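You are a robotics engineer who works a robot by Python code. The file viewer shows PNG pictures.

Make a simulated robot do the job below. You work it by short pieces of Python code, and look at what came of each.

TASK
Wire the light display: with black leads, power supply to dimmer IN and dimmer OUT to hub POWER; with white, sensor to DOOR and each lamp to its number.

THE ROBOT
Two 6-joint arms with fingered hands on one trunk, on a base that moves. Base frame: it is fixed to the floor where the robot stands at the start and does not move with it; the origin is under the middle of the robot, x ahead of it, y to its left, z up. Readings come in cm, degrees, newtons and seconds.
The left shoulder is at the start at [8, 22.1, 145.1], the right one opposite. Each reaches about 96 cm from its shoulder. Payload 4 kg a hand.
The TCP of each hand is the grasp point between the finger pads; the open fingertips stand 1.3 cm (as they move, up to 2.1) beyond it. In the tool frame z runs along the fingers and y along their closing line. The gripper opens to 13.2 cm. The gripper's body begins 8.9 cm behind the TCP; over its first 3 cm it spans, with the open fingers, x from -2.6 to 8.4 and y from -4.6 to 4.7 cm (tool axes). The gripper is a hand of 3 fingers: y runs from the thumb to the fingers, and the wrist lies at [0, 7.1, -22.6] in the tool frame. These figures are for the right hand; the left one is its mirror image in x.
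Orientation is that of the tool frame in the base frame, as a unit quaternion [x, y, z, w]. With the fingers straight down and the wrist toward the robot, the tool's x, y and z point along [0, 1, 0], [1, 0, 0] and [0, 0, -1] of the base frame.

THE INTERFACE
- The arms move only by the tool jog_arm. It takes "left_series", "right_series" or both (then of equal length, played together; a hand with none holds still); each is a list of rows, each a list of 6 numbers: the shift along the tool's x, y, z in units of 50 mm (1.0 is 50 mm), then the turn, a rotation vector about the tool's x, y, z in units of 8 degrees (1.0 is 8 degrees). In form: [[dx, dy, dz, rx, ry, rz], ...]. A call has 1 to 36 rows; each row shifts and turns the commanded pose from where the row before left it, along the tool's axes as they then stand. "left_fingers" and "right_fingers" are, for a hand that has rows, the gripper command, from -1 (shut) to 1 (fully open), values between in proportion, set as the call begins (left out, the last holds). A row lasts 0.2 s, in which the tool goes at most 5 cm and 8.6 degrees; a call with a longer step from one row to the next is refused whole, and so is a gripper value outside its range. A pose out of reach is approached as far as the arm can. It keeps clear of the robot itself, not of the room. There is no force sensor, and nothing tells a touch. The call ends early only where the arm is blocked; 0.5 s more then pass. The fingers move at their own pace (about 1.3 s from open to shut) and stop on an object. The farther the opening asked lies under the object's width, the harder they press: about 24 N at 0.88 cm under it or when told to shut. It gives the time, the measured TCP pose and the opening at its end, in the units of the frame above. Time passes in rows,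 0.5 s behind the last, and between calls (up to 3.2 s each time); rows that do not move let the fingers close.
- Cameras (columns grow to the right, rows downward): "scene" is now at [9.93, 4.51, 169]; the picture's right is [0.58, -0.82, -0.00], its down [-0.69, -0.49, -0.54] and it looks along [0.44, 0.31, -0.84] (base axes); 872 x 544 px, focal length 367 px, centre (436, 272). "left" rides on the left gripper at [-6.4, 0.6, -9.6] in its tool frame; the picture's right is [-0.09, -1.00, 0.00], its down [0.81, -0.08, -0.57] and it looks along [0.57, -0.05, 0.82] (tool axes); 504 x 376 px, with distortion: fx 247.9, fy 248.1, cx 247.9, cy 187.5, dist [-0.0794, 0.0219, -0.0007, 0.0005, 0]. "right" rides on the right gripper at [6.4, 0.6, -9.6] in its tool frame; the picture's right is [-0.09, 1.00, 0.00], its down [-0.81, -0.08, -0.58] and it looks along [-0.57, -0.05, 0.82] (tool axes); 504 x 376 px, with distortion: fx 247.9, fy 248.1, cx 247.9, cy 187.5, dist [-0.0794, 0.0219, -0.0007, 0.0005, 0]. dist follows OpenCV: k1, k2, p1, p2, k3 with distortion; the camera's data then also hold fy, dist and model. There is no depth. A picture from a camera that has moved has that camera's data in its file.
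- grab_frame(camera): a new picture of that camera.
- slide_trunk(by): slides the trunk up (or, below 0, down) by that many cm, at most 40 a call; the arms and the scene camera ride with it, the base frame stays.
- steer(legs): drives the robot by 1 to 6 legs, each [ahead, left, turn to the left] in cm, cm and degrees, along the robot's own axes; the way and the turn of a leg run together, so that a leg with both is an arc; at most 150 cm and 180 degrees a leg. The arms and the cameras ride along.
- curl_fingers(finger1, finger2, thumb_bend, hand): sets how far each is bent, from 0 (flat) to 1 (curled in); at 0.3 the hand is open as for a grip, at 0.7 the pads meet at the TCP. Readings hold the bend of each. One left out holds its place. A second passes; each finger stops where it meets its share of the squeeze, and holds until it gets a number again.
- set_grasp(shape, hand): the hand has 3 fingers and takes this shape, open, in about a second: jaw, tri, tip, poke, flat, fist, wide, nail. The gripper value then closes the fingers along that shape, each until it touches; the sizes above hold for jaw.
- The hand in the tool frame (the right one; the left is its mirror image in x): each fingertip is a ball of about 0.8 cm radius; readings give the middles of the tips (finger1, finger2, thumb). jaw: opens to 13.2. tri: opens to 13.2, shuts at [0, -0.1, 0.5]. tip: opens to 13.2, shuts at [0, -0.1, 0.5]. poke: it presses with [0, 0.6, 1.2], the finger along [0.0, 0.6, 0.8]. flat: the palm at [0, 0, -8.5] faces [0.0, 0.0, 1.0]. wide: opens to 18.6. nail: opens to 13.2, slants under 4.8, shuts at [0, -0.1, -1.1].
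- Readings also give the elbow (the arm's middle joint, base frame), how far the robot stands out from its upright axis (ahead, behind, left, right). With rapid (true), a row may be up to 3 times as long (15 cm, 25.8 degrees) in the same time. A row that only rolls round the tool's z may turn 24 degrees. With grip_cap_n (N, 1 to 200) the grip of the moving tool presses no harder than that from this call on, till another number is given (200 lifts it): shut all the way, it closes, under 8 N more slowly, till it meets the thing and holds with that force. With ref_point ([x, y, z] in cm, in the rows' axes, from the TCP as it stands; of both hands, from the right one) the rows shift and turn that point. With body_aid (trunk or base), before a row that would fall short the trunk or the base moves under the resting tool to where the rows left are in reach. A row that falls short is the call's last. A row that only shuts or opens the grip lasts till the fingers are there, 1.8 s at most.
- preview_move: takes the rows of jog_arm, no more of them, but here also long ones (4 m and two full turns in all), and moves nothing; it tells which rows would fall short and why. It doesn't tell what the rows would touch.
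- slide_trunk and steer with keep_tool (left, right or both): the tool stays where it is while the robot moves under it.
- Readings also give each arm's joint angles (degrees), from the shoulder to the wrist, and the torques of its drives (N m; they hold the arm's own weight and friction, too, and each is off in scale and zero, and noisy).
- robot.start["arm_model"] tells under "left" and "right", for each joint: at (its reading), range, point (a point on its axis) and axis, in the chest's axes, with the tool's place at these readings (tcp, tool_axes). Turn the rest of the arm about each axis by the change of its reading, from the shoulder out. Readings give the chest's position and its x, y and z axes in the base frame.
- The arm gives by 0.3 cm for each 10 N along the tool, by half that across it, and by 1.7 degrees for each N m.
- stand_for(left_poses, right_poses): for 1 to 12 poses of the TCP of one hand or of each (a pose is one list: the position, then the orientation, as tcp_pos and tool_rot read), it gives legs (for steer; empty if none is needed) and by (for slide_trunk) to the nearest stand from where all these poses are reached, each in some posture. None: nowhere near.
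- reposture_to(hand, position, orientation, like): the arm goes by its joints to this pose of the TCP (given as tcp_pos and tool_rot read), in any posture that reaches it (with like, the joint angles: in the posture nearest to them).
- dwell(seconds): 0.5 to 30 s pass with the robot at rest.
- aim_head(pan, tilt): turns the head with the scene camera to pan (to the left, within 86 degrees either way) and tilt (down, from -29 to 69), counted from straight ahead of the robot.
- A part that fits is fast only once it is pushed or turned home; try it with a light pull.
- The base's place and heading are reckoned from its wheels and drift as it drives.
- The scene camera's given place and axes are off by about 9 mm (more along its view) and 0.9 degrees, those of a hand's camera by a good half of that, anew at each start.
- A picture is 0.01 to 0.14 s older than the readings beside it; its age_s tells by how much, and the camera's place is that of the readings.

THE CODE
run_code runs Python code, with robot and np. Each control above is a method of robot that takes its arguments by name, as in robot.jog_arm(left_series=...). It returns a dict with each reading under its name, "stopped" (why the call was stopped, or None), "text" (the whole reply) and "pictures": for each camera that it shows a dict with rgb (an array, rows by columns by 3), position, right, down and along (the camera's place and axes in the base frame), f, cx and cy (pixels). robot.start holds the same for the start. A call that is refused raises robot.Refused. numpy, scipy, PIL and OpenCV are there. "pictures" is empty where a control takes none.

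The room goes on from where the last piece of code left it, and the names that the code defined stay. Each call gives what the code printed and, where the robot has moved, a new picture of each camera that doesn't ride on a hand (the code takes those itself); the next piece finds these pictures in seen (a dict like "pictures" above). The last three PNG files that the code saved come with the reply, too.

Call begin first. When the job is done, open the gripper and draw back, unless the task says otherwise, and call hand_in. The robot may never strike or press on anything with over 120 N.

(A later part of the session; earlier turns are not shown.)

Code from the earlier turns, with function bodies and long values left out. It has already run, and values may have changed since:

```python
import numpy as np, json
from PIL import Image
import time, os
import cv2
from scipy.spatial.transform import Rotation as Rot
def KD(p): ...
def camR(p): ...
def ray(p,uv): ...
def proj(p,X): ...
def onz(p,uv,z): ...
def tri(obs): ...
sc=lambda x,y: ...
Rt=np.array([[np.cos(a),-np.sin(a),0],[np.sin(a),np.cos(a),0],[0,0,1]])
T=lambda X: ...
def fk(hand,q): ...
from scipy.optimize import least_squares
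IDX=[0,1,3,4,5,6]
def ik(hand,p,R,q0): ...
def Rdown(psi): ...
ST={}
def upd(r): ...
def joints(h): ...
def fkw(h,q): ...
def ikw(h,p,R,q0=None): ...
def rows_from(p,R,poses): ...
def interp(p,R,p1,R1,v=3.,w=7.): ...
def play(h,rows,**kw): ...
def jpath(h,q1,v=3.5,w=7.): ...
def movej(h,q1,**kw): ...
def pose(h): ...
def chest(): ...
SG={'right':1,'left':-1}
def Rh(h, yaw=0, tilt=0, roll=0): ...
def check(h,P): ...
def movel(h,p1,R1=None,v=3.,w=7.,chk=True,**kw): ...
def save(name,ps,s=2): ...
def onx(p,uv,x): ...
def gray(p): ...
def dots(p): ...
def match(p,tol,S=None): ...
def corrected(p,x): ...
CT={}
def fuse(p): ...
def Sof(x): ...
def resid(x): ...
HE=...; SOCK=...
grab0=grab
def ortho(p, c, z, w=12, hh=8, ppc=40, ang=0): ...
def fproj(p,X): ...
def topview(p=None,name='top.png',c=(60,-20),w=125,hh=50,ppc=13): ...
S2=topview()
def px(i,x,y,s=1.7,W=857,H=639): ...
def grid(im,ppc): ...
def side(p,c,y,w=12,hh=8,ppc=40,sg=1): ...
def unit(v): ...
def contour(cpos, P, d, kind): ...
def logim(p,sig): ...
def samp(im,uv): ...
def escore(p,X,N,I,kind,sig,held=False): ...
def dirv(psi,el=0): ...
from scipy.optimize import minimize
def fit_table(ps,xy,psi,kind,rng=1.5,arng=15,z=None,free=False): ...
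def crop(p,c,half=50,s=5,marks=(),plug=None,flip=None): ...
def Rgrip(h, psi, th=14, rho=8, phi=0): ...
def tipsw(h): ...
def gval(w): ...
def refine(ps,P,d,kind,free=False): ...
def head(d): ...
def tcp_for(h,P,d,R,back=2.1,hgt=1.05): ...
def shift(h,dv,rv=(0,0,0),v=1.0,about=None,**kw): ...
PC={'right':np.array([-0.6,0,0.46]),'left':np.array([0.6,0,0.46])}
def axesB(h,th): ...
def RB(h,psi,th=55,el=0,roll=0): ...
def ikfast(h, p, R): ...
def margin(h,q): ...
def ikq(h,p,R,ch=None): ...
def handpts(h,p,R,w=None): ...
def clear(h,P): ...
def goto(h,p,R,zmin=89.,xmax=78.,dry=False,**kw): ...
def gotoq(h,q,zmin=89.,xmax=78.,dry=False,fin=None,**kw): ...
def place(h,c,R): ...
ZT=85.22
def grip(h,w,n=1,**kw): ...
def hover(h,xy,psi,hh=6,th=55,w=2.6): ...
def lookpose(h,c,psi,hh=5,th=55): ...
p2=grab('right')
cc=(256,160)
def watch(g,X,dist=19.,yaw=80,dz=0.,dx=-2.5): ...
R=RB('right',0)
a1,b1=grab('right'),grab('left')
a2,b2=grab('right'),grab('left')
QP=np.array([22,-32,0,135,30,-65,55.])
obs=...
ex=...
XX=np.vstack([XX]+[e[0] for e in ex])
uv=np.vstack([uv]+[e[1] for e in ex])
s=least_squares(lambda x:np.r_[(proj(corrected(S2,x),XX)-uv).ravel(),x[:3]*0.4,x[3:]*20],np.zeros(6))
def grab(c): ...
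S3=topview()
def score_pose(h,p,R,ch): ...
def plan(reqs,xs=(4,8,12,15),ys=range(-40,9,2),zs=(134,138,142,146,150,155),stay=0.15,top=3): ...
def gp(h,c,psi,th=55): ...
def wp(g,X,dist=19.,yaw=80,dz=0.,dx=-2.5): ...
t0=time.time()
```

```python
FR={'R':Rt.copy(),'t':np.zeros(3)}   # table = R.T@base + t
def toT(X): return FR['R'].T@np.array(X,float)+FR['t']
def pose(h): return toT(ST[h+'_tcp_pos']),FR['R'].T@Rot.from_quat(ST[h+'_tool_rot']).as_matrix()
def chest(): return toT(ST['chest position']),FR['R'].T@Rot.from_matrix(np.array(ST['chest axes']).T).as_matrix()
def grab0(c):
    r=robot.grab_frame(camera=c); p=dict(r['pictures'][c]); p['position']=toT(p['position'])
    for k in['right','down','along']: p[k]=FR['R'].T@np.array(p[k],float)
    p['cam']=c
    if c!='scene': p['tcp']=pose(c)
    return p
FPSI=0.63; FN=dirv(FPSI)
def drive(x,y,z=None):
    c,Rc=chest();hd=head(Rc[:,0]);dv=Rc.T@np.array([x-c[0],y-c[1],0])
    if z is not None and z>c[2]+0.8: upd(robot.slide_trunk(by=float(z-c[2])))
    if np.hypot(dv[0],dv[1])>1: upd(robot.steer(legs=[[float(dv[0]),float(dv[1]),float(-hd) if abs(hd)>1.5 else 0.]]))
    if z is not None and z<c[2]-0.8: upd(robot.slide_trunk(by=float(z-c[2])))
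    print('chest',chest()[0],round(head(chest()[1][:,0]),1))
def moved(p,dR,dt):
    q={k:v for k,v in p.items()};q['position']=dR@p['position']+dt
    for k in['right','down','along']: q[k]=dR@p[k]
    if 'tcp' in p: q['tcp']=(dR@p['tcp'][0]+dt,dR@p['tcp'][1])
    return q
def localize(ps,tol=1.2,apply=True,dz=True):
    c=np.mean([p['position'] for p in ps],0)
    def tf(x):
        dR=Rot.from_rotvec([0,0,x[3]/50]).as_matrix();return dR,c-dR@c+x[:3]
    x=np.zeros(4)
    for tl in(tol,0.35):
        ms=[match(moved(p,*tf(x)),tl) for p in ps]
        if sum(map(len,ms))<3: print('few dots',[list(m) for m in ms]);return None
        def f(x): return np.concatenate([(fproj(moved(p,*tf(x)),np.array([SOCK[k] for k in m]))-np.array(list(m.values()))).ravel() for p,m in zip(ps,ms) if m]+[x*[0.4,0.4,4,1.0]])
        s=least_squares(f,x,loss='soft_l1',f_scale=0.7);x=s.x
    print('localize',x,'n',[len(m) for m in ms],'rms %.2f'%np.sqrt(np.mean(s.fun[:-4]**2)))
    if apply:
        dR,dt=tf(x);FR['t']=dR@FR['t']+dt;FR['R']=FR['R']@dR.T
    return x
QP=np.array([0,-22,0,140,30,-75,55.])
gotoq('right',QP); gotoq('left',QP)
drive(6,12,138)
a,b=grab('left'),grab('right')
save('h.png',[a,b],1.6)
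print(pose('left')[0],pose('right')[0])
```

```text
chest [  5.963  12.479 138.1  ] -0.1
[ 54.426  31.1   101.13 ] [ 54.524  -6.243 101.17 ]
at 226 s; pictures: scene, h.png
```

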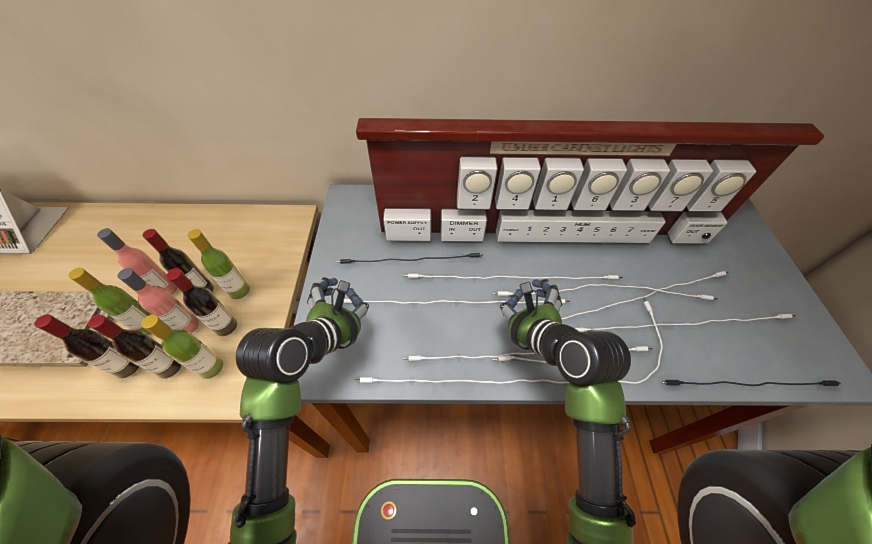

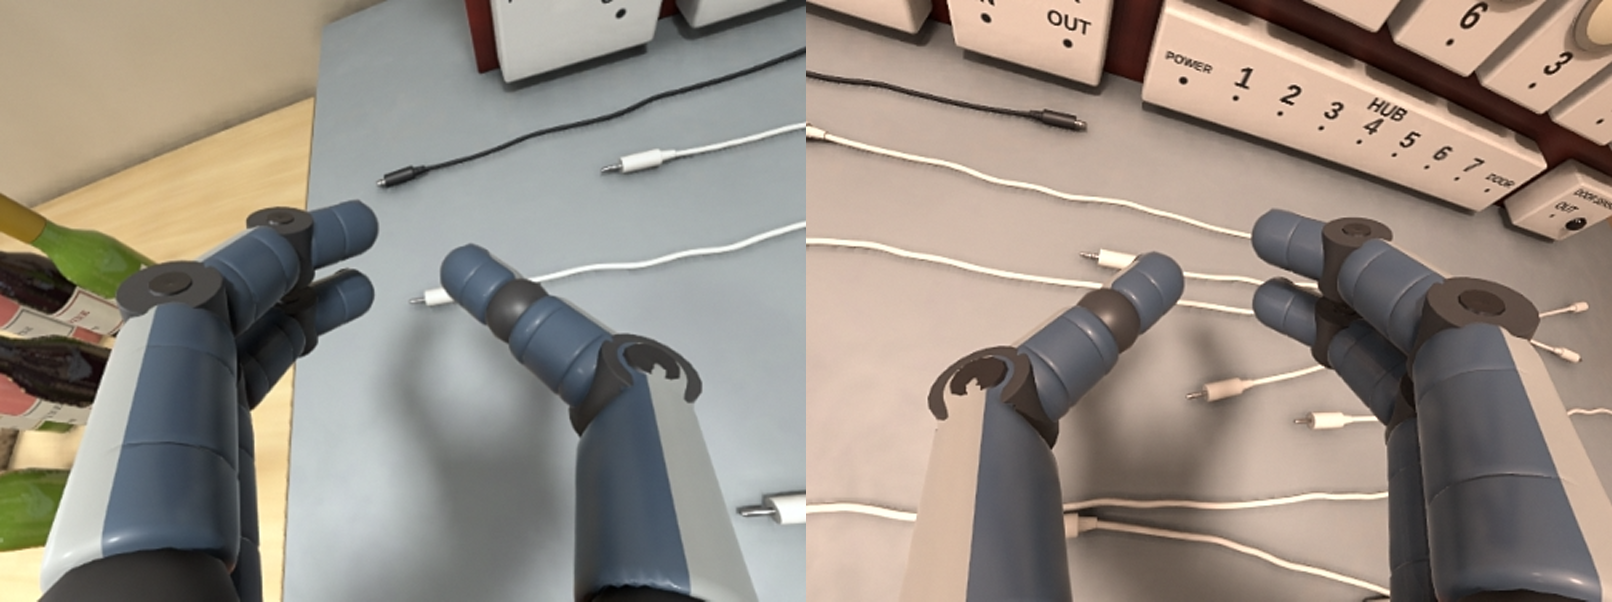

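```python
localize([a,b]); a,b=grab('left'),grab('right')
def spheres(h,p,R,w=1.4):
    s=SG[h];e=(w-1.3)/2;L=[(0,-1.5-e,.42,.95),(0,-2.75-.8*e,-1.6,.95),(0,-3.8-.7*e,-3,.95),(0,-4.9-.6*e,-4.4,1.4),(0,-4-.3*e,-6.7,1.2)]
    for x in(1.2,-1.2): L+=[(x,1.4+e,.5,.95),(x,3.4+.9*e,-1.15,1.2),(x,4.9+.6*e,-4.6,1.35),(x,4+.3*e,-6.8,1.1)]
    L+=[(0,y,z,2.8) for y in(-1.8,1.8) for z in(-11,)]+[(s*6.9,.6,-10.2,1.8),(s*4.5,.6,-10.2,.8),(-s*3.2,0,-11.7,1.5),(0,0,-14,3),(0,3,-17.6,3.1),(0,7.1,-22.6,5.8)]
    L=np.array(L);return L[:,:3]@R.T+p,L[:,3]
def boxd(C,lo,hi): return np.linalg.norm(np.maximum(np.maximum(np.array(lo)-C,C-np.array(hi)),0),axis=1)
def bclear(h,p,R,w=1.4):
    C,r=spheres(h,p,R,w);C2=C.copy();C2[:,0]+=0.011*(C[:,1]+25)
    D=np.min([boxd(C2,(80.39,-63,86),(90,27,95.2)),boxd(C2,(80.39,-57.5,98),(90,7.7,112)),boxd(C2,(79.4,-56.6,103.5),(90,6.7,110.5)),boxd(C2,(79,-60.5,89),(90,-58,91.6)),boxd(C2,(84.5,-65,85),(90,29,120)),boxd(C2,(82,-68,115),(90,30,120))],0)-r
    return round(float(D.min()),2),int(D.argmin())
P,d,sc_=fit_table([b],(76.2,2),-86,'b');P,d,sc_=refine([b],P,d,'b');print(P,head(d),sc_)
for ps in(-86,-80,-75,-70,-65):
    h,p,R=gp('right',P-2.05*d+[0,0,.3],ps);print(ps,bclear(h,p,R,2.0),score_pose(h,p,R,chest()[0]))
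h,p,R=gp('right',SOCK['DIN']-2.05*FN,0);print(bclear(h,p,R,0.3))
Image.fromarray(crop(b,P-d,40,6,plug=(P,d,'b'))).save('h.png')
```

```text
localize [0.278 0.377 0.198 0.127] n [1, 13] rms 0.35
[76.11   0.985 85.77 ] -80.99449659783417 37.82782745361328
-86 (-1.4, 3) (-99, None)
-80 (-1.22, 3) (-0.20461023771133569, array([-27.507,  42.346,   0.   ,  35.373, -46.096, -58.462, 172.205]))
-75 (-0.71, 3) (7.252869399302767, array([-27.441,  37.503,   0.   ,  44.187, -43.064, -57.783, 164.747]))
-70 (-0.18, 3) (14.146304525998062, array([-27.239,  33.6  ,   0.   ,  51.   , -39.946, -56.529, 157.854]))
-65 (0.38, 3) (np.float64(18.109889511532778), array([-26.89 ,  30.222,   0.   ,  56.689, -36.524, -55.034, 151.063]))
(-0.11, 5)
at 226 s; pictures: h.png
```

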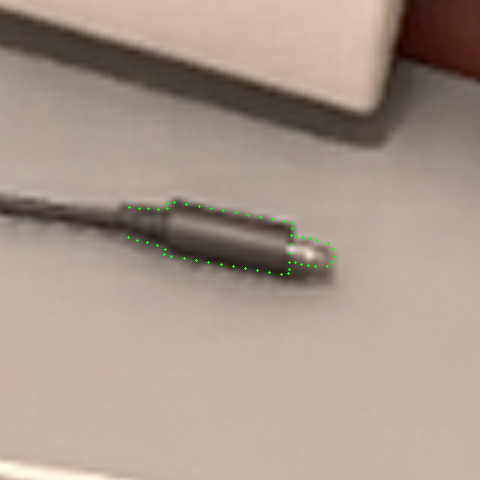

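```python
def pc(h): p,R=pose(h); return p+R@PC[h]
def down_on(h,P,d,psi=None,back=2.05,w=1.6,hgt=0.88,th=55,lat=0.0):
    psi=head(d) if psi is None else psi; R=RB(h,psi,th); c=P-back*d; c[2]=ZT+hgt
    c=c+lat*np.cross([0,0,1],dirv(psi))*SG[h]   # + toward the thumb side
    movel(h,place(h,c+[0,0,1.4],R),R,v=2,**{h+'_fingers':gval(w)})
    t0=np.array(ST[h+'_joint torques'])
    shift(h,(0,0,-1.4),v=0.5)
    print('down: pinch',pc(h),'aim',c,'tips z',tipsw(h)[:,2],'dtorque',(np.array(ST[h+'_joint torques'])-t0)[[1,3]])
def close(h,cap=8):
    play(h,[[0]*6]*7,**{h+'_fingers':-1},grip_cap_n=cap)
    t=np.array(ST[h+'_fingertips']);print('tips',t.tolist(),'gap %.2f'%np.linalg.norm(t[1]-t[2]))
CCn={'right':(256,160),'left':(240,160)}
h='right'
hover(h,(73.5,4.5),-62,hh=5,w=2.0) if False else None
R=RB(h,-62);pp=place(h,(73.0,5.5,ZT+0.9+4),R);print(bclear(h,pp,R,2.0),goto(h,pp,R,dry=True))
goto(h,pp,R,xmax=80); upd(robot.dwell(seconds=.5))
p2=grab(h)
P,d,sc_=fit_table([p2],(P-1.3*d)[:2],head(d),'b',rng=.6,arng=6);P,d,sc_=refine([p2],P,d,'b');print(P,head(d),sc_)
print(bclear(*gp(h,P-1.7*d+[0,0,.3],-62),2.0))
save('h.png',[p2['rgb'],cv2.resize(crop(p2,P-d,47,4,plug=(P,d,'b')),(376,376))],1.6)
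```

```text
(3.48, 3) (array([-30.212,  25.469,   0.   ,  71.199, -33.409, -63.226, 144.958]), (np.float64(87.10023433163454), np.float64(76.0110427372486), np.float64(-15.229321738900712), np.float64(23.836260174094292)))
Traceback (most recent call last):
  File "code36", line 17, in <module>
    goto(h,pp,R,xmax=80); upd(robot.dwell(seconds=.5))
    ~~~~^^^^^^^^^^^^^^^^
  File "code27", line 16, in goto
    return gotoq(h,q,zmin,xmax,dry,fin=(np.array(p,float),R),**kw)
  File "code27", line 20, in gotoq
    if c[0]<zmin or c[1]>xmax or c[3]>47 or c[2]<-85: raise RuntimeError('path too near %s %s'%(np.round(c,1),q))
                                                      ^^^^^^^^^^^^^^^^^^^^^^^^^^^^^^^^^^^^^^^^^^^^^^^^^^^^^^^^^^^
RuntimeError: path too near [ 87.1  76.  -15.2  23.8] [-30.212  25.469   0.     71.199 -33.409 -63.226 144.958]
at 226 s; pictures: none, as the robot has not moved
```

```python
def clear(h,P,w=None):
    w=ST[h+'_width'] if w is None else w;zm=200;bm=99;y1=-99;y0=99
    for p,R in P:
        C,r=spheres(h,p,R,w);m=C[:,0]+r>36
        if m.any(): zm=min(zm,(C[m,2]-r[m]).min())
        bm=min(bm,bclear(h,p,R,w)[0]);y1=max(y1,(C[:,1]+r).max());y0=min(y0,(C[:,1]-r).min())
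    return np.round([zm,bm,y0,y1],1)
def gotoq(h,q,zmin=87.5,bmin=1.5,dry=False,fin=None,**kw):
    P=jpath(h,q);c=clear(h,P[1:])
    if dry: return q,c
    if c[0]<zmin or c[1]<bmin or c[3]>48 or c[2]<-86: raise RuntimeError('path too near %s %s'%(c,q))
    r=play(h,rows_from(*P[0],P[1:]),**kw)
    if fin is not None and not r['stopped']:
        p,R=pose(h)
        if np.linalg.norm(p-fin[0])>0.25 or Rot.from_matrix(R.T@fin[1]).magnitude()>0.012: movel(h,*fin,chk=False)
    return r
def goto(h,p,R,zmin=87.5,bmin=1.5,dry=False,**kw):
    q=ikq(h,p,R)
    if q is None or margin(h,q)<0: raise RuntimeError('no ik %s'%q)
    return gotoq(h,q,zmin,bmin,dry,fin=(np.array(p,float),R),**kw)
def check(h,P):
    q=joints(h);worst=0
    for p,R in P:
        q2=ikq(h,p,R)
        if q2 is None: return 9,q
        worst=max(worst,-margin(h,q2))
        if np.abs(q2-q).max()>45: worst=max(worst,9)
        q=q2
    return worst,q
goto(h,pp,R); upd(robot.dwell(seconds=.5))
p2=grab(h)
P,d,sc_=fit_table([p2],(P-1.3*d)[:2],head(d),'b',rng=.6,arng=6);P,d,sc_=refine([p2],P,d,'b');print(P,head(d),sc_)
print(bclear(*gp(h,P-1.7*d+[0,0,.3],-62),2.0))
save('h.png',[p2['rgb'],cv2.resize(crop(p2,P-d,47,4,plug=(P,d,'b')),(376,376))],1.6)
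```

```text
Traceback (most recent call last):
  File "code37", line 31, in <module>
    goto(h,pp,R); upd(robot.dwell(seconds=.5))
    ~~~~^^^^^^^^
  File "code37", line 21, in goto
    return gotoq(h,q,zmin,bmin,dry,fin=(np.array(p,float),R),**kw)
  File "code37", line 12, in gotoq
    if c[0]<zmin or c[1]<bmin or c[3]>48 or c[2]<-86: raise RuntimeError('path too near %s %s'%(c,q))
                                                      ^^^^^^^^^^^^^^^^^^^^^^^^^^^^^^^^^^^^^^^^^^^^^^^
RuntimeError: path too near [ 87.    3.4 -14.1  23.6] [-30.212  25.469   0.     71.199 -33.409 -63.226 144.958]
at 226 s; pictures: none, as the robot has not moved
```

```python
def goto(h,p,R,zmin=88.5,bmin=1.5,**kw):
    p=np.array(p,float);q=ikq(h,p,R)
    if q is None or margin(h,q)<0: raise RuntimeError('no ik %s'%q)
    log=[]
    for off in [(0,0,0),(0,0,4),(-3,0,4),(-3,0,8),(-7,0,8),(-7,0,13),(-12,0,10)]:
        q=ikq(h,p+off,R)
        if q is None or margin(h,q)<0: continue
        c=clear(h,jpath(h,q)[1:]);log.append(c)
        if c[0]>=zmin and c[1]>=bmin and c[3]<=48 and c[2]>=-86:
            r=gotoq(h,q,zmin,bmin,**kw)
            if r['stopped']: return r
            return movel(h,p,R,chk=False,v=2.5)
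    raise RuntimeError('no path %s'%log)
goto(h,pp,R); upd(robot.dwell(seconds=.5))
p2=grab(h)
P,d,sc_=fit_table([p2],(P-1.3*d)[:2],head(d),'b',rng=.6,arng=6);P,d,sc_=refine([p2],P,d,'b');print(P,head(d),sc_)
print(bclear(*gp(h,P-1.7*d+[0,0,.3],-62),2.0))
save('h.png',[p2['rgb'],cv2.resize(crop(p2,P-d,47,4,plug=(P,d,'b')),(376,376))],1.6)
```

```text
[76.278  1.026 85.77 ] -85.61646163781246 35.15048599243164
(0.37, 3)
at 231 s; pictures: scene, h.png
```

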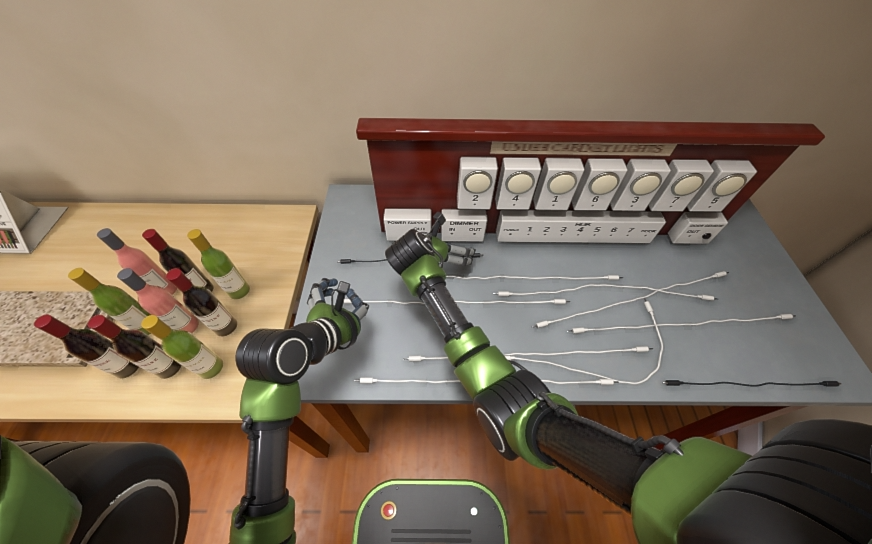

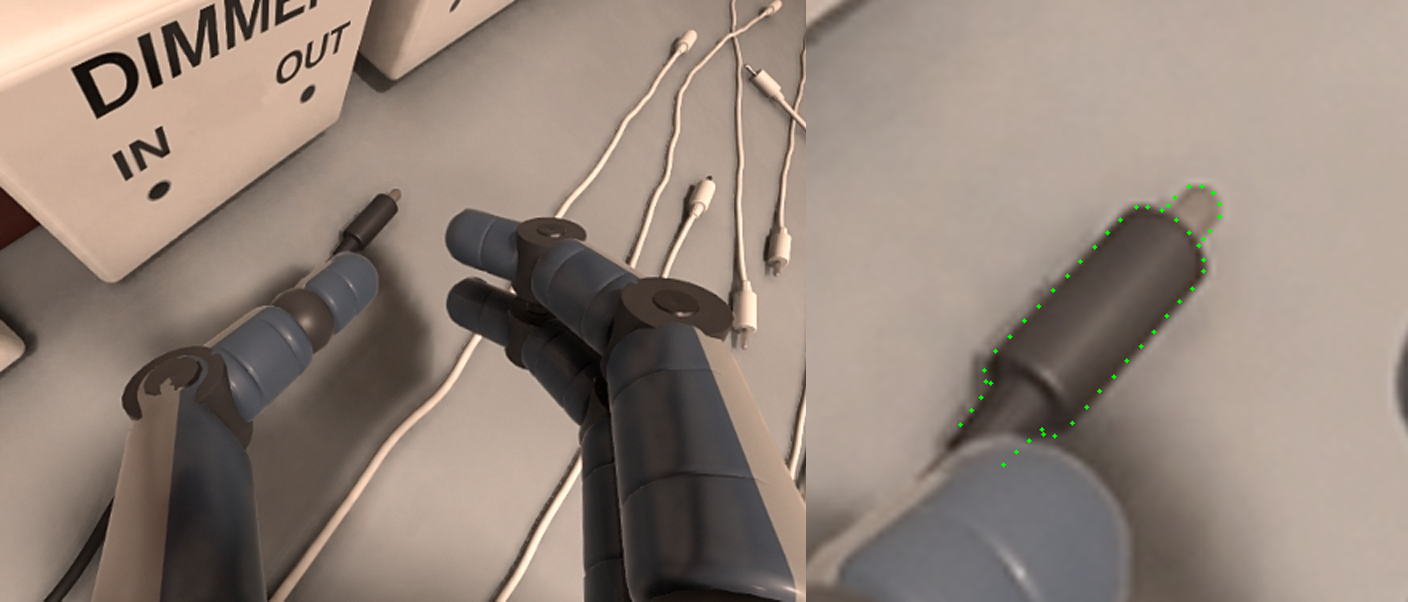

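```python
down_on(h,P,d,psi=-62,back=1.8,w=2.0,hgt=1.2,lat=-0.1)
p3=grab(h)
shift(h,(-3.0,0,0),v=0.5)
p4=grab(h)
shift(h,(0.3,0,2.5),v=1)
movel(h,*lookpose(h,(73.4,2.3),-72,3.0)); upd(robot.dwell(seconds=.5)); print(bclear(h,*pose(h),2.0))
p2=grab(h)
P,d,sc_=fit_table([p2],(73.6,2.3),-72,'b',rng=1.5,arng=24);P,d,sc_=refine([p2],P,d,'b');print(P,head(d),sc_)
print(bclear(*gp(h,P-2.05*d+[0,0,.3],head(d)),1.6))
Image.fromarray(np.hstack([crop(p3,CCn[h],55,5),crop(p4,CCn[h],55,5),crop(p2,P-d,55,5,plug=(P,d,'b'))])).save('h.png')
```

```text
down: pinch [76.229  2.757 86.57 ] aim [76.052  2.774 86.42 ] tips z [88.472 86.82  86.287] dtorque [-1.63 -0.3 ]
(2.81, 3)
[74.563  0.789 85.77 ] -90.02977452818315 32.54413986206055
(-0.8, 3)
at 238 s; pictures: scene, h.png
```

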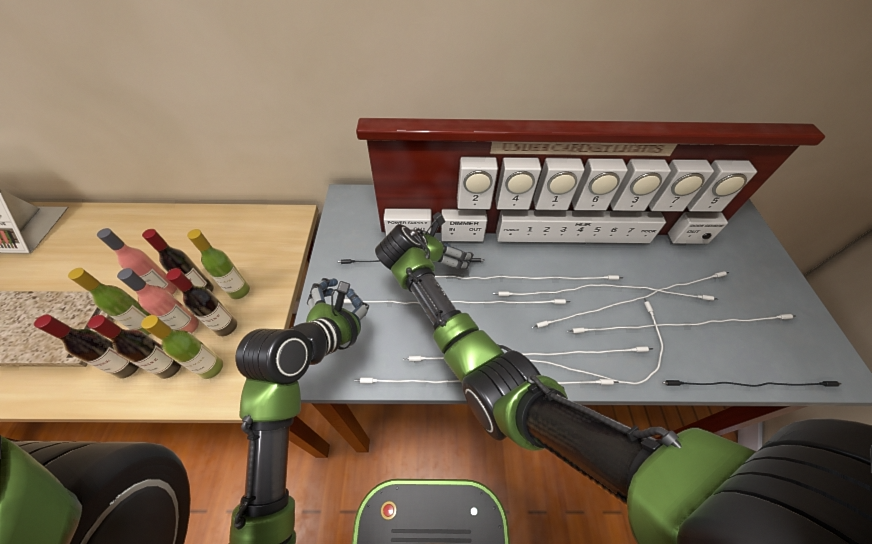

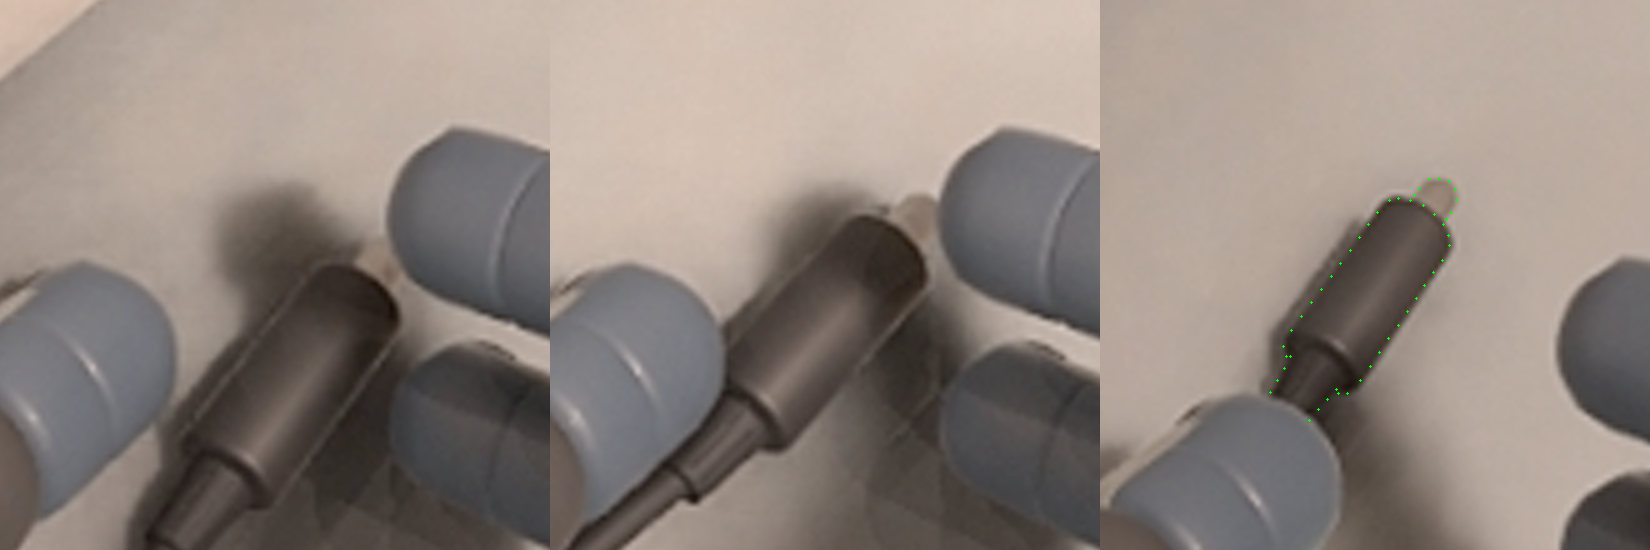

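```python
print(bclear(*gp(h,P-2.05*d+[0,0,.3],-76),1.7),score_pose(*gp(h,P-2.05*d+[0,0,.3],-76),chest()[0]))
down_on(h,P,d,psi=-76,back=2.0,w=1.7,hgt=0.8,lat=0.05)
p3=grab(h)
close(h)
p4=grab(h)
shift(h,(-1,0,1.5),v=0.6); upd(robot.dwell(seconds=.5)); print(ST[h+'_fingertips'])
p5=grab(h)
Image.fromarray(np.hstack([crop(p,CCn[h],55,5) for p in(p3,p4,p5)])).save('h.png')
```

```text
(0.48, 3) (7.670540013705818, array([-27.805,  35.093,   0.   ,  48.579, -42.674, -60.156, 164.329]))
down: pinch [74.742  2.695 86.441] aim [74.612  2.801 86.02 ] tips z [88.198 86.646 86.366] dtorque [-4.37 -2.85]
tips [[1.23, 0.28, 0.27], [-1.17, 1.2, 0.6], [-0.01, -0.73, 0.32]] gap 2.27
[[1.21, 0.53, 0.39], [-1.17, 1.2, 0.6], [0.0, -0.95, 0.39]]
at 244 s; pictures: scene, h.png
```

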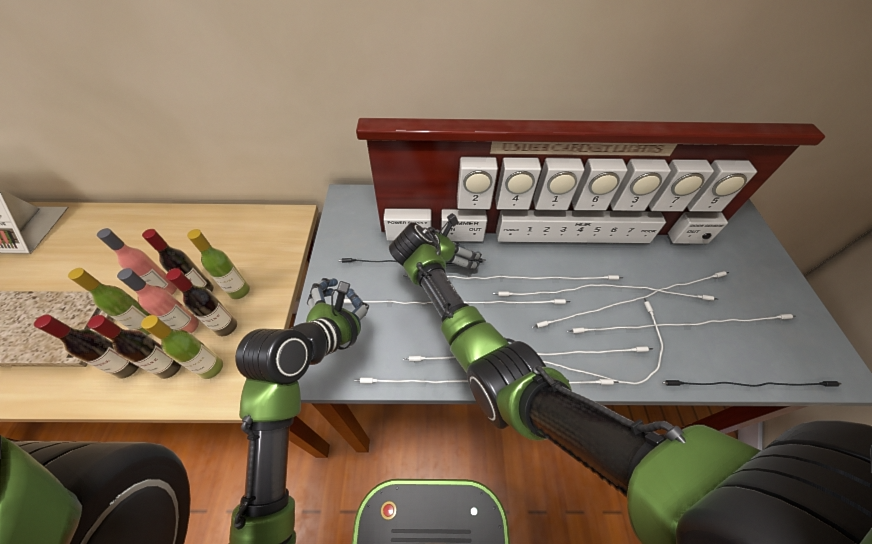

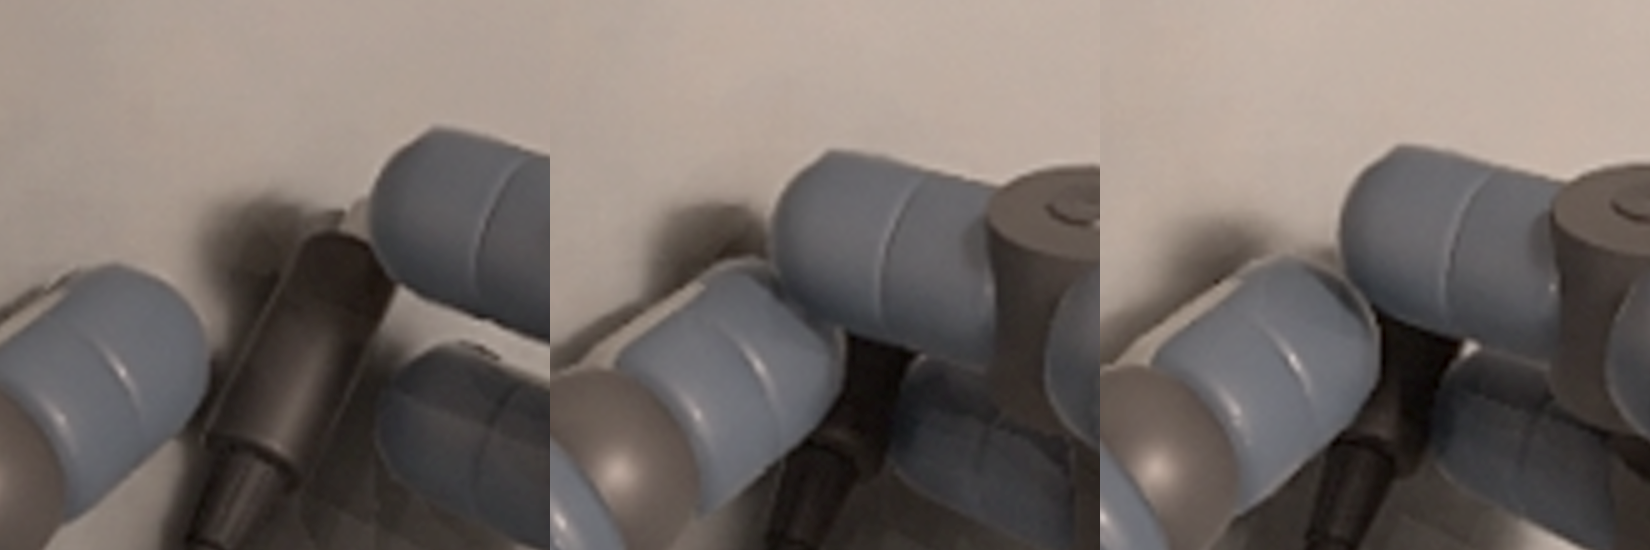

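```python
r=upd(robot.curl_fingers(finger1=0.60,hand=h));print(ST[h+'_fingertips'],ST[h+'_bend'])
p6=grab(h)
upd(robot.dwell(seconds=2));print(ST[h+'_fingertips'],ST[h+'_bend'])
shift(h,(-1,0,0.5),(0,0,12),about=pc(h),v=0.6);print(ST[h+'_fingertips'],ST[h+'_bend'])
p7=grab(h)
Image.fromarray(np.hstack([crop(p,CCn[h],55,5) for p in(p5,p6,p7)])).save('h.png')
```

```text
[[1.14, 1.07, 0.37], [-1.17, 1.2, 0.6], [0.0, -0.95, 0.39]] [0.69, 0.67, 0.7]
[[1.22, 1.18, 0.28], [-1.17, 1.2, 0.6], [0.0, -0.95, 0.39]] [0.68, 0.67, 0.7]
[[1.22, 1.18, 0.28], [-1.17, 1.2, 0.6], [0.0, -0.95, 0.39]] [0.68, 0.67, 0.7]
at 248 s; pictures: scene, h.png
```

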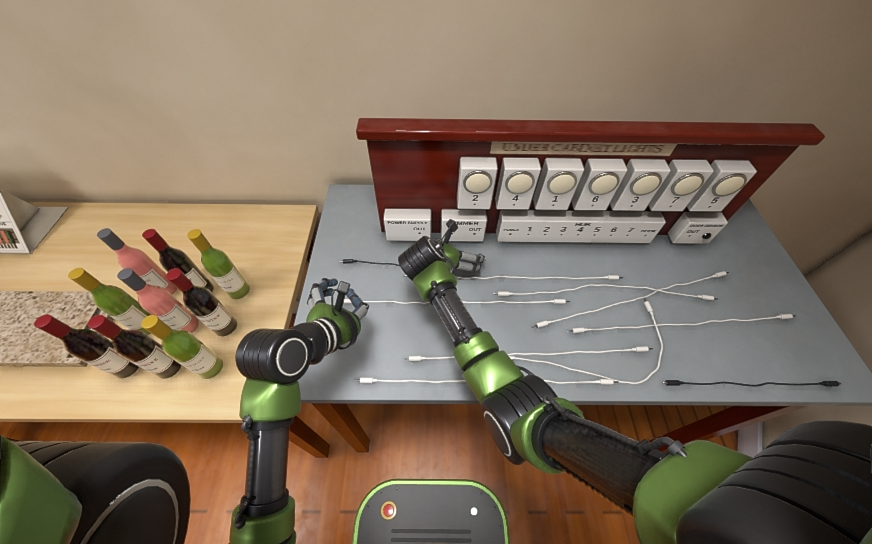

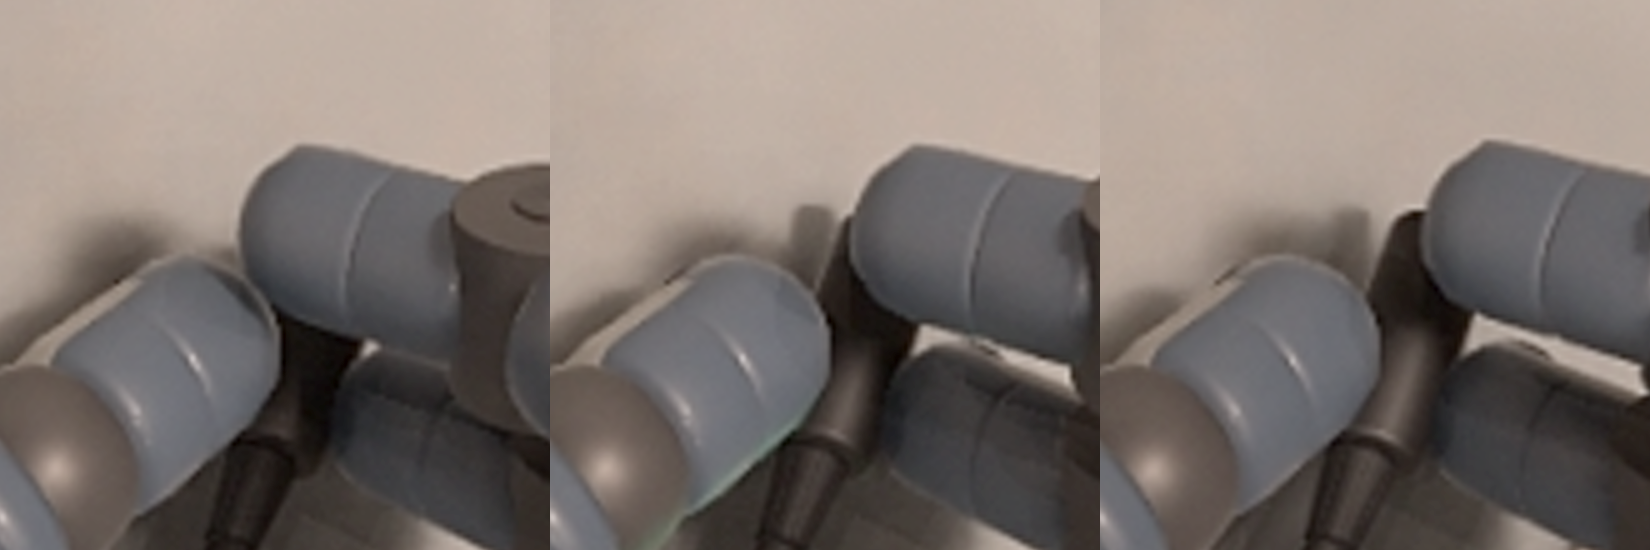

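```python
for b_ in(0.60,0.55):
    r=upd(robot.curl_fingers(finger1=b_,hand=h));print(ST[h+'_fingertips'],ST[h+'_bend'],r['time'])
    upd(robot.dwell(seconds=1));print(ST[h+'_fingertips'],ST[h+'_bend'])
print(r['text'])
p8=grab(h)
Image.fromarray(np.hstack([crop(p,CCn[h],55,5) for p in(p7,p8)])).save('h.png')
```

```text
[[1.19, 2.3, 0.48], [-1.17, 1.2, 0.6], [0.0, -0.95, 0.39]] [0.61, 0.67, 0.7] 248.8
[[1.24, 2.38, 0.49], [-1.17, 1.2, 0.6], [0.0, -0.95, 0.39]] [0.6, 0.67, 0.7]
[[1.26, 3.13, 0.49], [-1.17, 1.2, 0.6], [0.0, -0.95, 0.39]] [0.56, 0.67, 0.7] 250.6
[[1.26, 3.13, 0.49], [-1.17, 1.2, 0.6], [0.0, -0.95, 0.39]] [0.55, 0.67, 0.7]
time: 250.6
left_tcp_pos: [7.64, 62.41, 101.06]
left_tool_rot: [-0.255, 0.819, 0.361, 0.365]
left_width: 1.89
left_shape: jaw
left_bend: [0.64, 0.64, 0.64]
left_fingertips: [[-1.19, 1.77, 0.54], [1.18, 1.73, 0.49], [-0.01, -1.95, 0.43]]
left_joint angles: [0.1, -22.1, 0.0, 140.1, 30.0, -75.5, 55.3]
left_joint torques: [-0.07, 1.68, -1.01, 8.42, 0.24, 0.7, -0.09]
left_elbow: [-25.86, 23.25, 101.86]
right_tcp_pos: [41.57, 59.49, 88.55]
right_tool_rot: [0.88, 0.115, 0.432, 0.162]
right_width: 2.77
right_shape: fingers
right_bend: [0.56, 0.67, 0.7]
right_fingertips: [[1.26, 3.13, 0.49], [-1.17, 1.2, 0.6], [0.0, -0.95, 0.39]]
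right_joint angles: [-28.2, 22.7, 0.0, 72.4, -34.2, -62.1, 146.2]
right_joint torques: [-1.24, 16.26, 0.03, 7.15, -0.8, 0.47, -0.21]
right_elbow: [18.63, 22.97, 104.76]
trunk travel left (down, up): [-63.3, 20.7]
robot x, y, heading: [-6.85, 12.16, 52.8]
stands out: [70.2, 29.0, 29.4, 31.7]
chest position: [-6.47, 12.27, 138.01]
chest axes: [[0.6001, 0.7999, -0.0018], [-0.8, 0.6001, -0.0006], [0.0006, 0.0018, 1.0]]
head pan, tilt: [0.0, 54.9]
at 252 s; pictures: scene, h.png
```

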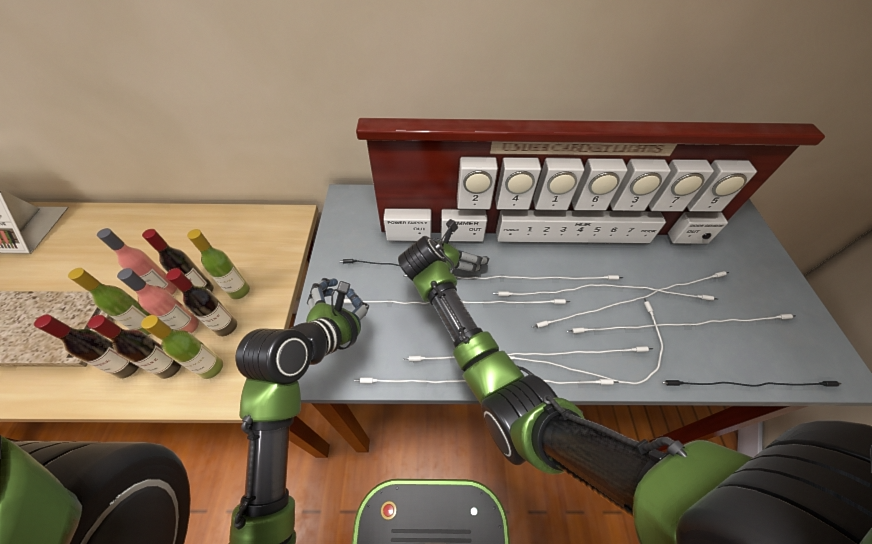

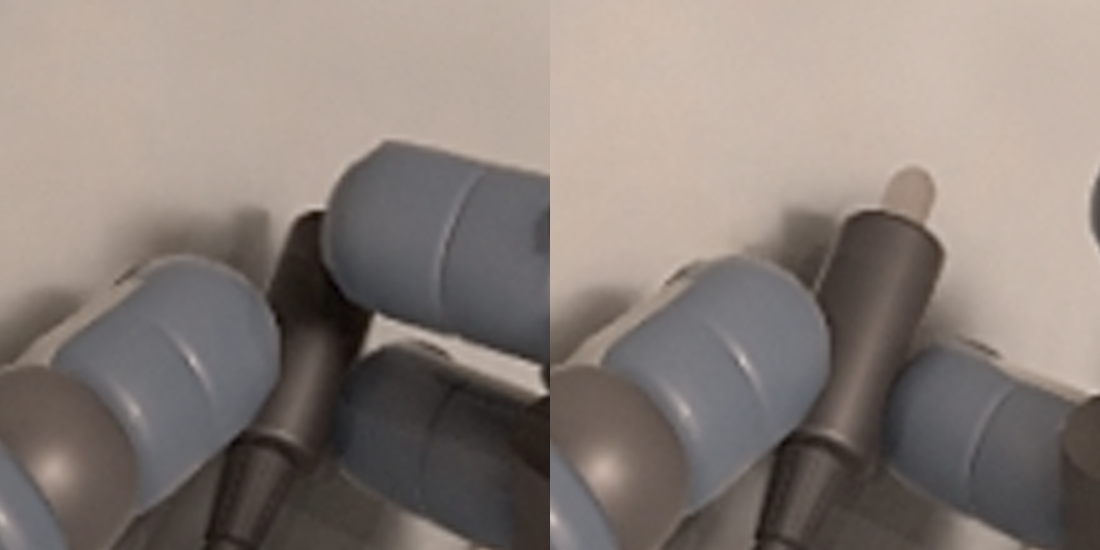

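```python
def wp(g,X,dist=17.,yaw=76,dz=5.5,dx=-11.,tilt=48):
    s=SG[g];R=Rh(g,s*yaw,tilt);cam=np.array(X,float)+[dx,-s*dist,dz];return (g,cam-R@CT[g][0],R)
w_=wp('left',SOCK['DIN']);print(w_[1],score_pose(*w_,chest()[0]),bclear(*w_,1.9))
R=RB(h,FPSI)
shift(h,(-1,1,1.5),v=1)
movel(h,place(h,SOCK['DIN']+[-7.5,0,0.3],R),R,v=1.5,w=6)
print(joints(h),ST[h+'_fingertips'])
goto(*w_); upd(robot.dwell(seconds=.5))
a,b=grab('right'),grab('left')
save('h.png',[a['rgb'],b['rgb'][::-1,::-1]],1.7)
```

```text
[72.436 14.663 93.569] (25.43543532742251, array([  -6.667,   16.108,    0.   ,   88.895,   23.339,  -49.84 , -146.565])) (2.18, 3)
[-16.4   8.7   0.   95.6  26.4 -65.4  60.1] [[1.26, 3.13, 0.49], [-1.2, 1.07, 0.61], [0.0, -0.95, 0.39]]
at 263 s; pictures: scene, h.png
```

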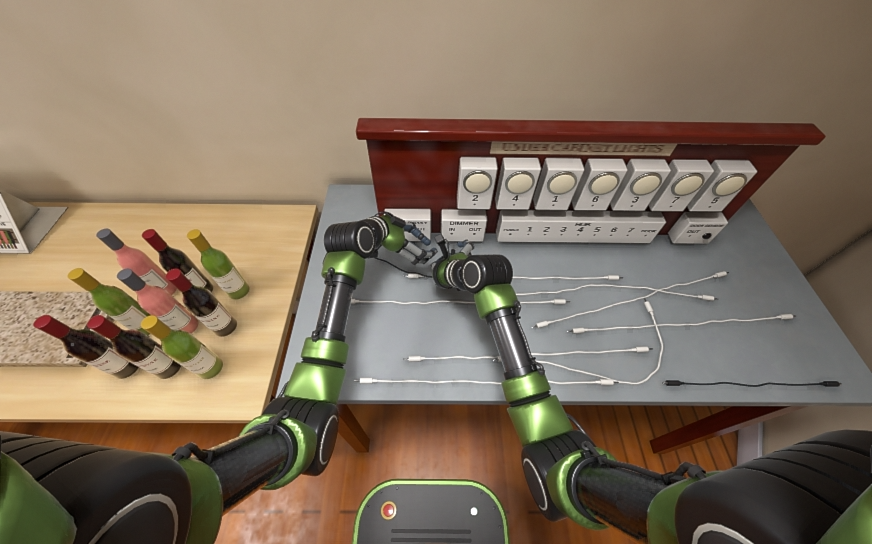

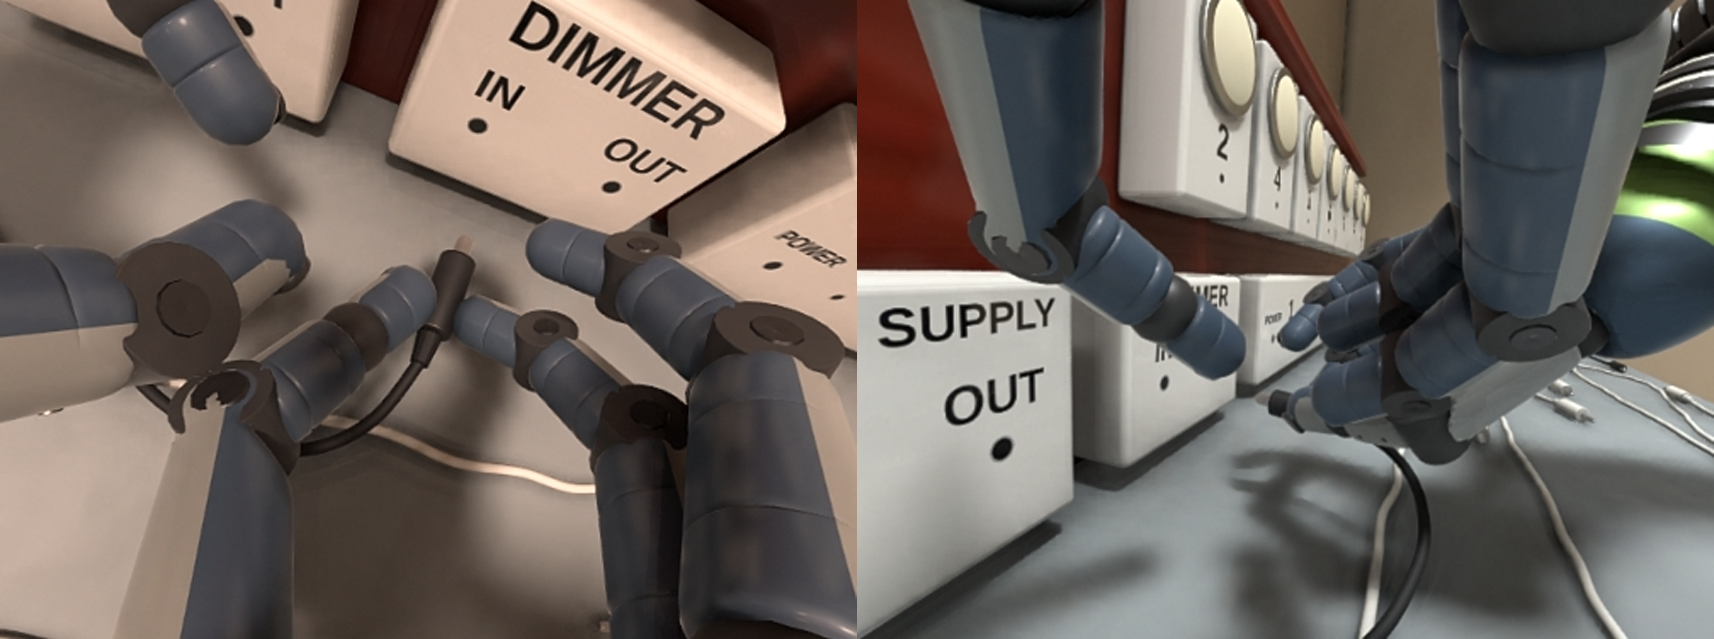

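```python
def fingercaps(h):
    p,R=pose(h);t=np.array(ST[h+'_fingertips'],float);C=[]
    for i in range(3):
        x,y,z=t[i]
        if i<2: e=y-1.4; pts=[(x,y,z),(x,3.4+.88*e,-1.15),(x,4.9+.6*e,-4.6),(x,3,-9)]
        else: e=-y-1.5; pts=[(x,y,z),(x,-2.75-.8*e,-1.6),(x,-4.9-.6*e,-4.4),(x,-3.2,-9)]
        pts=np.array(pts)@R.T+p
        for k,r in enumerate((0.8,0.95,1.1)): C+=[(pts[k]+(pts[k+1]-pts[k])*u,r) for u in np.linspace(0,1,7)]
    return np.array([c[0] for c in C]),np.array([c[1] for c in C])
def visible(p,X,both=False):
    C,r=p['caps'];o=p['position'];v=X-o;L=np.linalg.norm(v,axis=1);v=v/L[:,None];w=C-o
    t=v@w.T;dd=np.sqrt(np.maximum((w*w).sum(1)[None]-t*t,0))
    hit=dd<(r[None]+0.1)*(1 if not both else 1.1)
    if not both: hit&=t<L[:,None]+0.1
    return ~hit.any(1)
def look(h,both=True):
    caps=[fingercaps(x) for x in('right','left')];caps=(np.vstack([c[0] for c in caps]),np.concatenate([c[1] for c in caps]))
    ps=[grab(h)]+([grab(OT[h])] if both else [])
    for p in ps: p['caps']=caps
    return ps
OT={'right':'left','left':'right'}
def fit_held(ps,P0,d0,kind,rng=0.6,arng=10,prior_el=0.0):
    C0=P0-1.3*d0;psi0=head(d0);el0=np.degrees(np.arcsin(d0[2]))
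    def un(x): d=dirv(psi0+x[3]*20,el0+x[4]*20);return C0+x[:3]+1.3*d,d
    def sc(x,sig):
        P,d=un(x);s=0
        for i,p in enumerate(ps):
            X,N,I=contour(p['position'],P+(x[5]*d if i else 0),d,kind);m=visible(p,X,kind=='b');wt=np.where(I>=3,1.5,1.)*np.where(I==5,0.5,1)
            g=edgeg(p,X,N,I,kind,sig); s+=np.where(m,g,0.3)@wt
        return -s+(x[5]/0.1)**2*0.7+(x[4]*20/6)**2*0.5*prior_el
    cand=[]
    rs=np.random.RandomState(0)
    for k in range(500):
        x=np.r_[rs.uniform(-rng,rng,3)*[1,.6,.7],rs.uniform(-arng,arng)/20,rs.uniform(-arng,arng)/40,0]*(k>0);cand.append((sc(x,1.6),x))
    cand.sort(key=lambda c:c[0]);best=None
    for _,x in cand[:4]:
        for sig in(1.3,0.7):
            s=minimize(sc,x,args=(sig,),method='Nelder-Mead',options=dict(initial_simplex=np.vstack([x,x+0.07*np.eye(6)]),xatol=4e-3,fatol=1e-2,maxfev=350));x=s.x
        if best is None or s.fun<best.fun: best=s
    P,d=un(best.x);return P,d,-best.fun,best.x[5]
def edgeg(p,X,N,I,kind,sig):
    uv=fproj(p,np.vstack([X,X+0.02*N]));nn=uv[len(X):]-uv[:len(X)];uv=uv[:len(X)];nn/=np.linalg.norm(nn,axis=1,keepdims=True)+1e-9
    im=logim(p,sig);g=samp(im,uv-nn*sig*1.2)-samp(im,uv+nn*sig*1.2)
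    g=np.where((I==3)|(I==4),np.abs(g),(1 if kind=='w' else -1)*g) if kind=='b' else np.where(I>=3,np.abs(g),np.maximum(g,-0.7*g))
    return np.tanh(g/0.3)
def el(d): return float(np.degrees(np.arcsin(d[2])))
def show(ps,P,d,kind,S=None,name='h.png',half=45,s=6):
    ims=[]
    for i,p in enumerate(ps):
        c=P+d*(0.6 if S is None else min(2.0,0.5*np.linalg.norm(S-P)))-d*0.6*(i==0)
        im=crop(p,c,half,s,plug=(P,d,kind),marks=[] if S is None else [S]); ims.append(im if i==0 else im[::-1,::-1])
    Image.fromarray(np.hstack(ims)).save(name)
shift('left',(0,2.5,0.5),v=2); upd(robot.dwell(seconds=.5))
ps=look(h);t0=time.time()
d0=dirv(-6);P0=pc(h)+1.8*d0+[0,0,-0.25]
P,d,sc_,ax=fit_held(ps,P0,d0,'b');print(P-pc(h),head(d),el(d),sc_,ax,time.time()-t0)
print([match(p,0.6) for p in ps],[fproj(p,SOCK['DIN']) for p in ps])
show(ps,P,d,'b')
```

```text
[ 1.99  -0.288 -0.439] -7.03700620424806 4.136298425638378 56.234210861812066 0.08514897017569789 8.080272197723389
[{'PS': array([142.35 ,  14.828]), 'DIN': array([280.61 ,  73.521]), 'DOUT': array([359.345, 109.685]), 'POW': array([454.198, 155.772])}, {'PS': array([380.222, 119.16 ]), 'L2': array([278.421, 261.107])}] [array([[279.092,  75.869]]), array([[304.969, 149.603]])]
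at 265 s; pictures: scene, h.png
```

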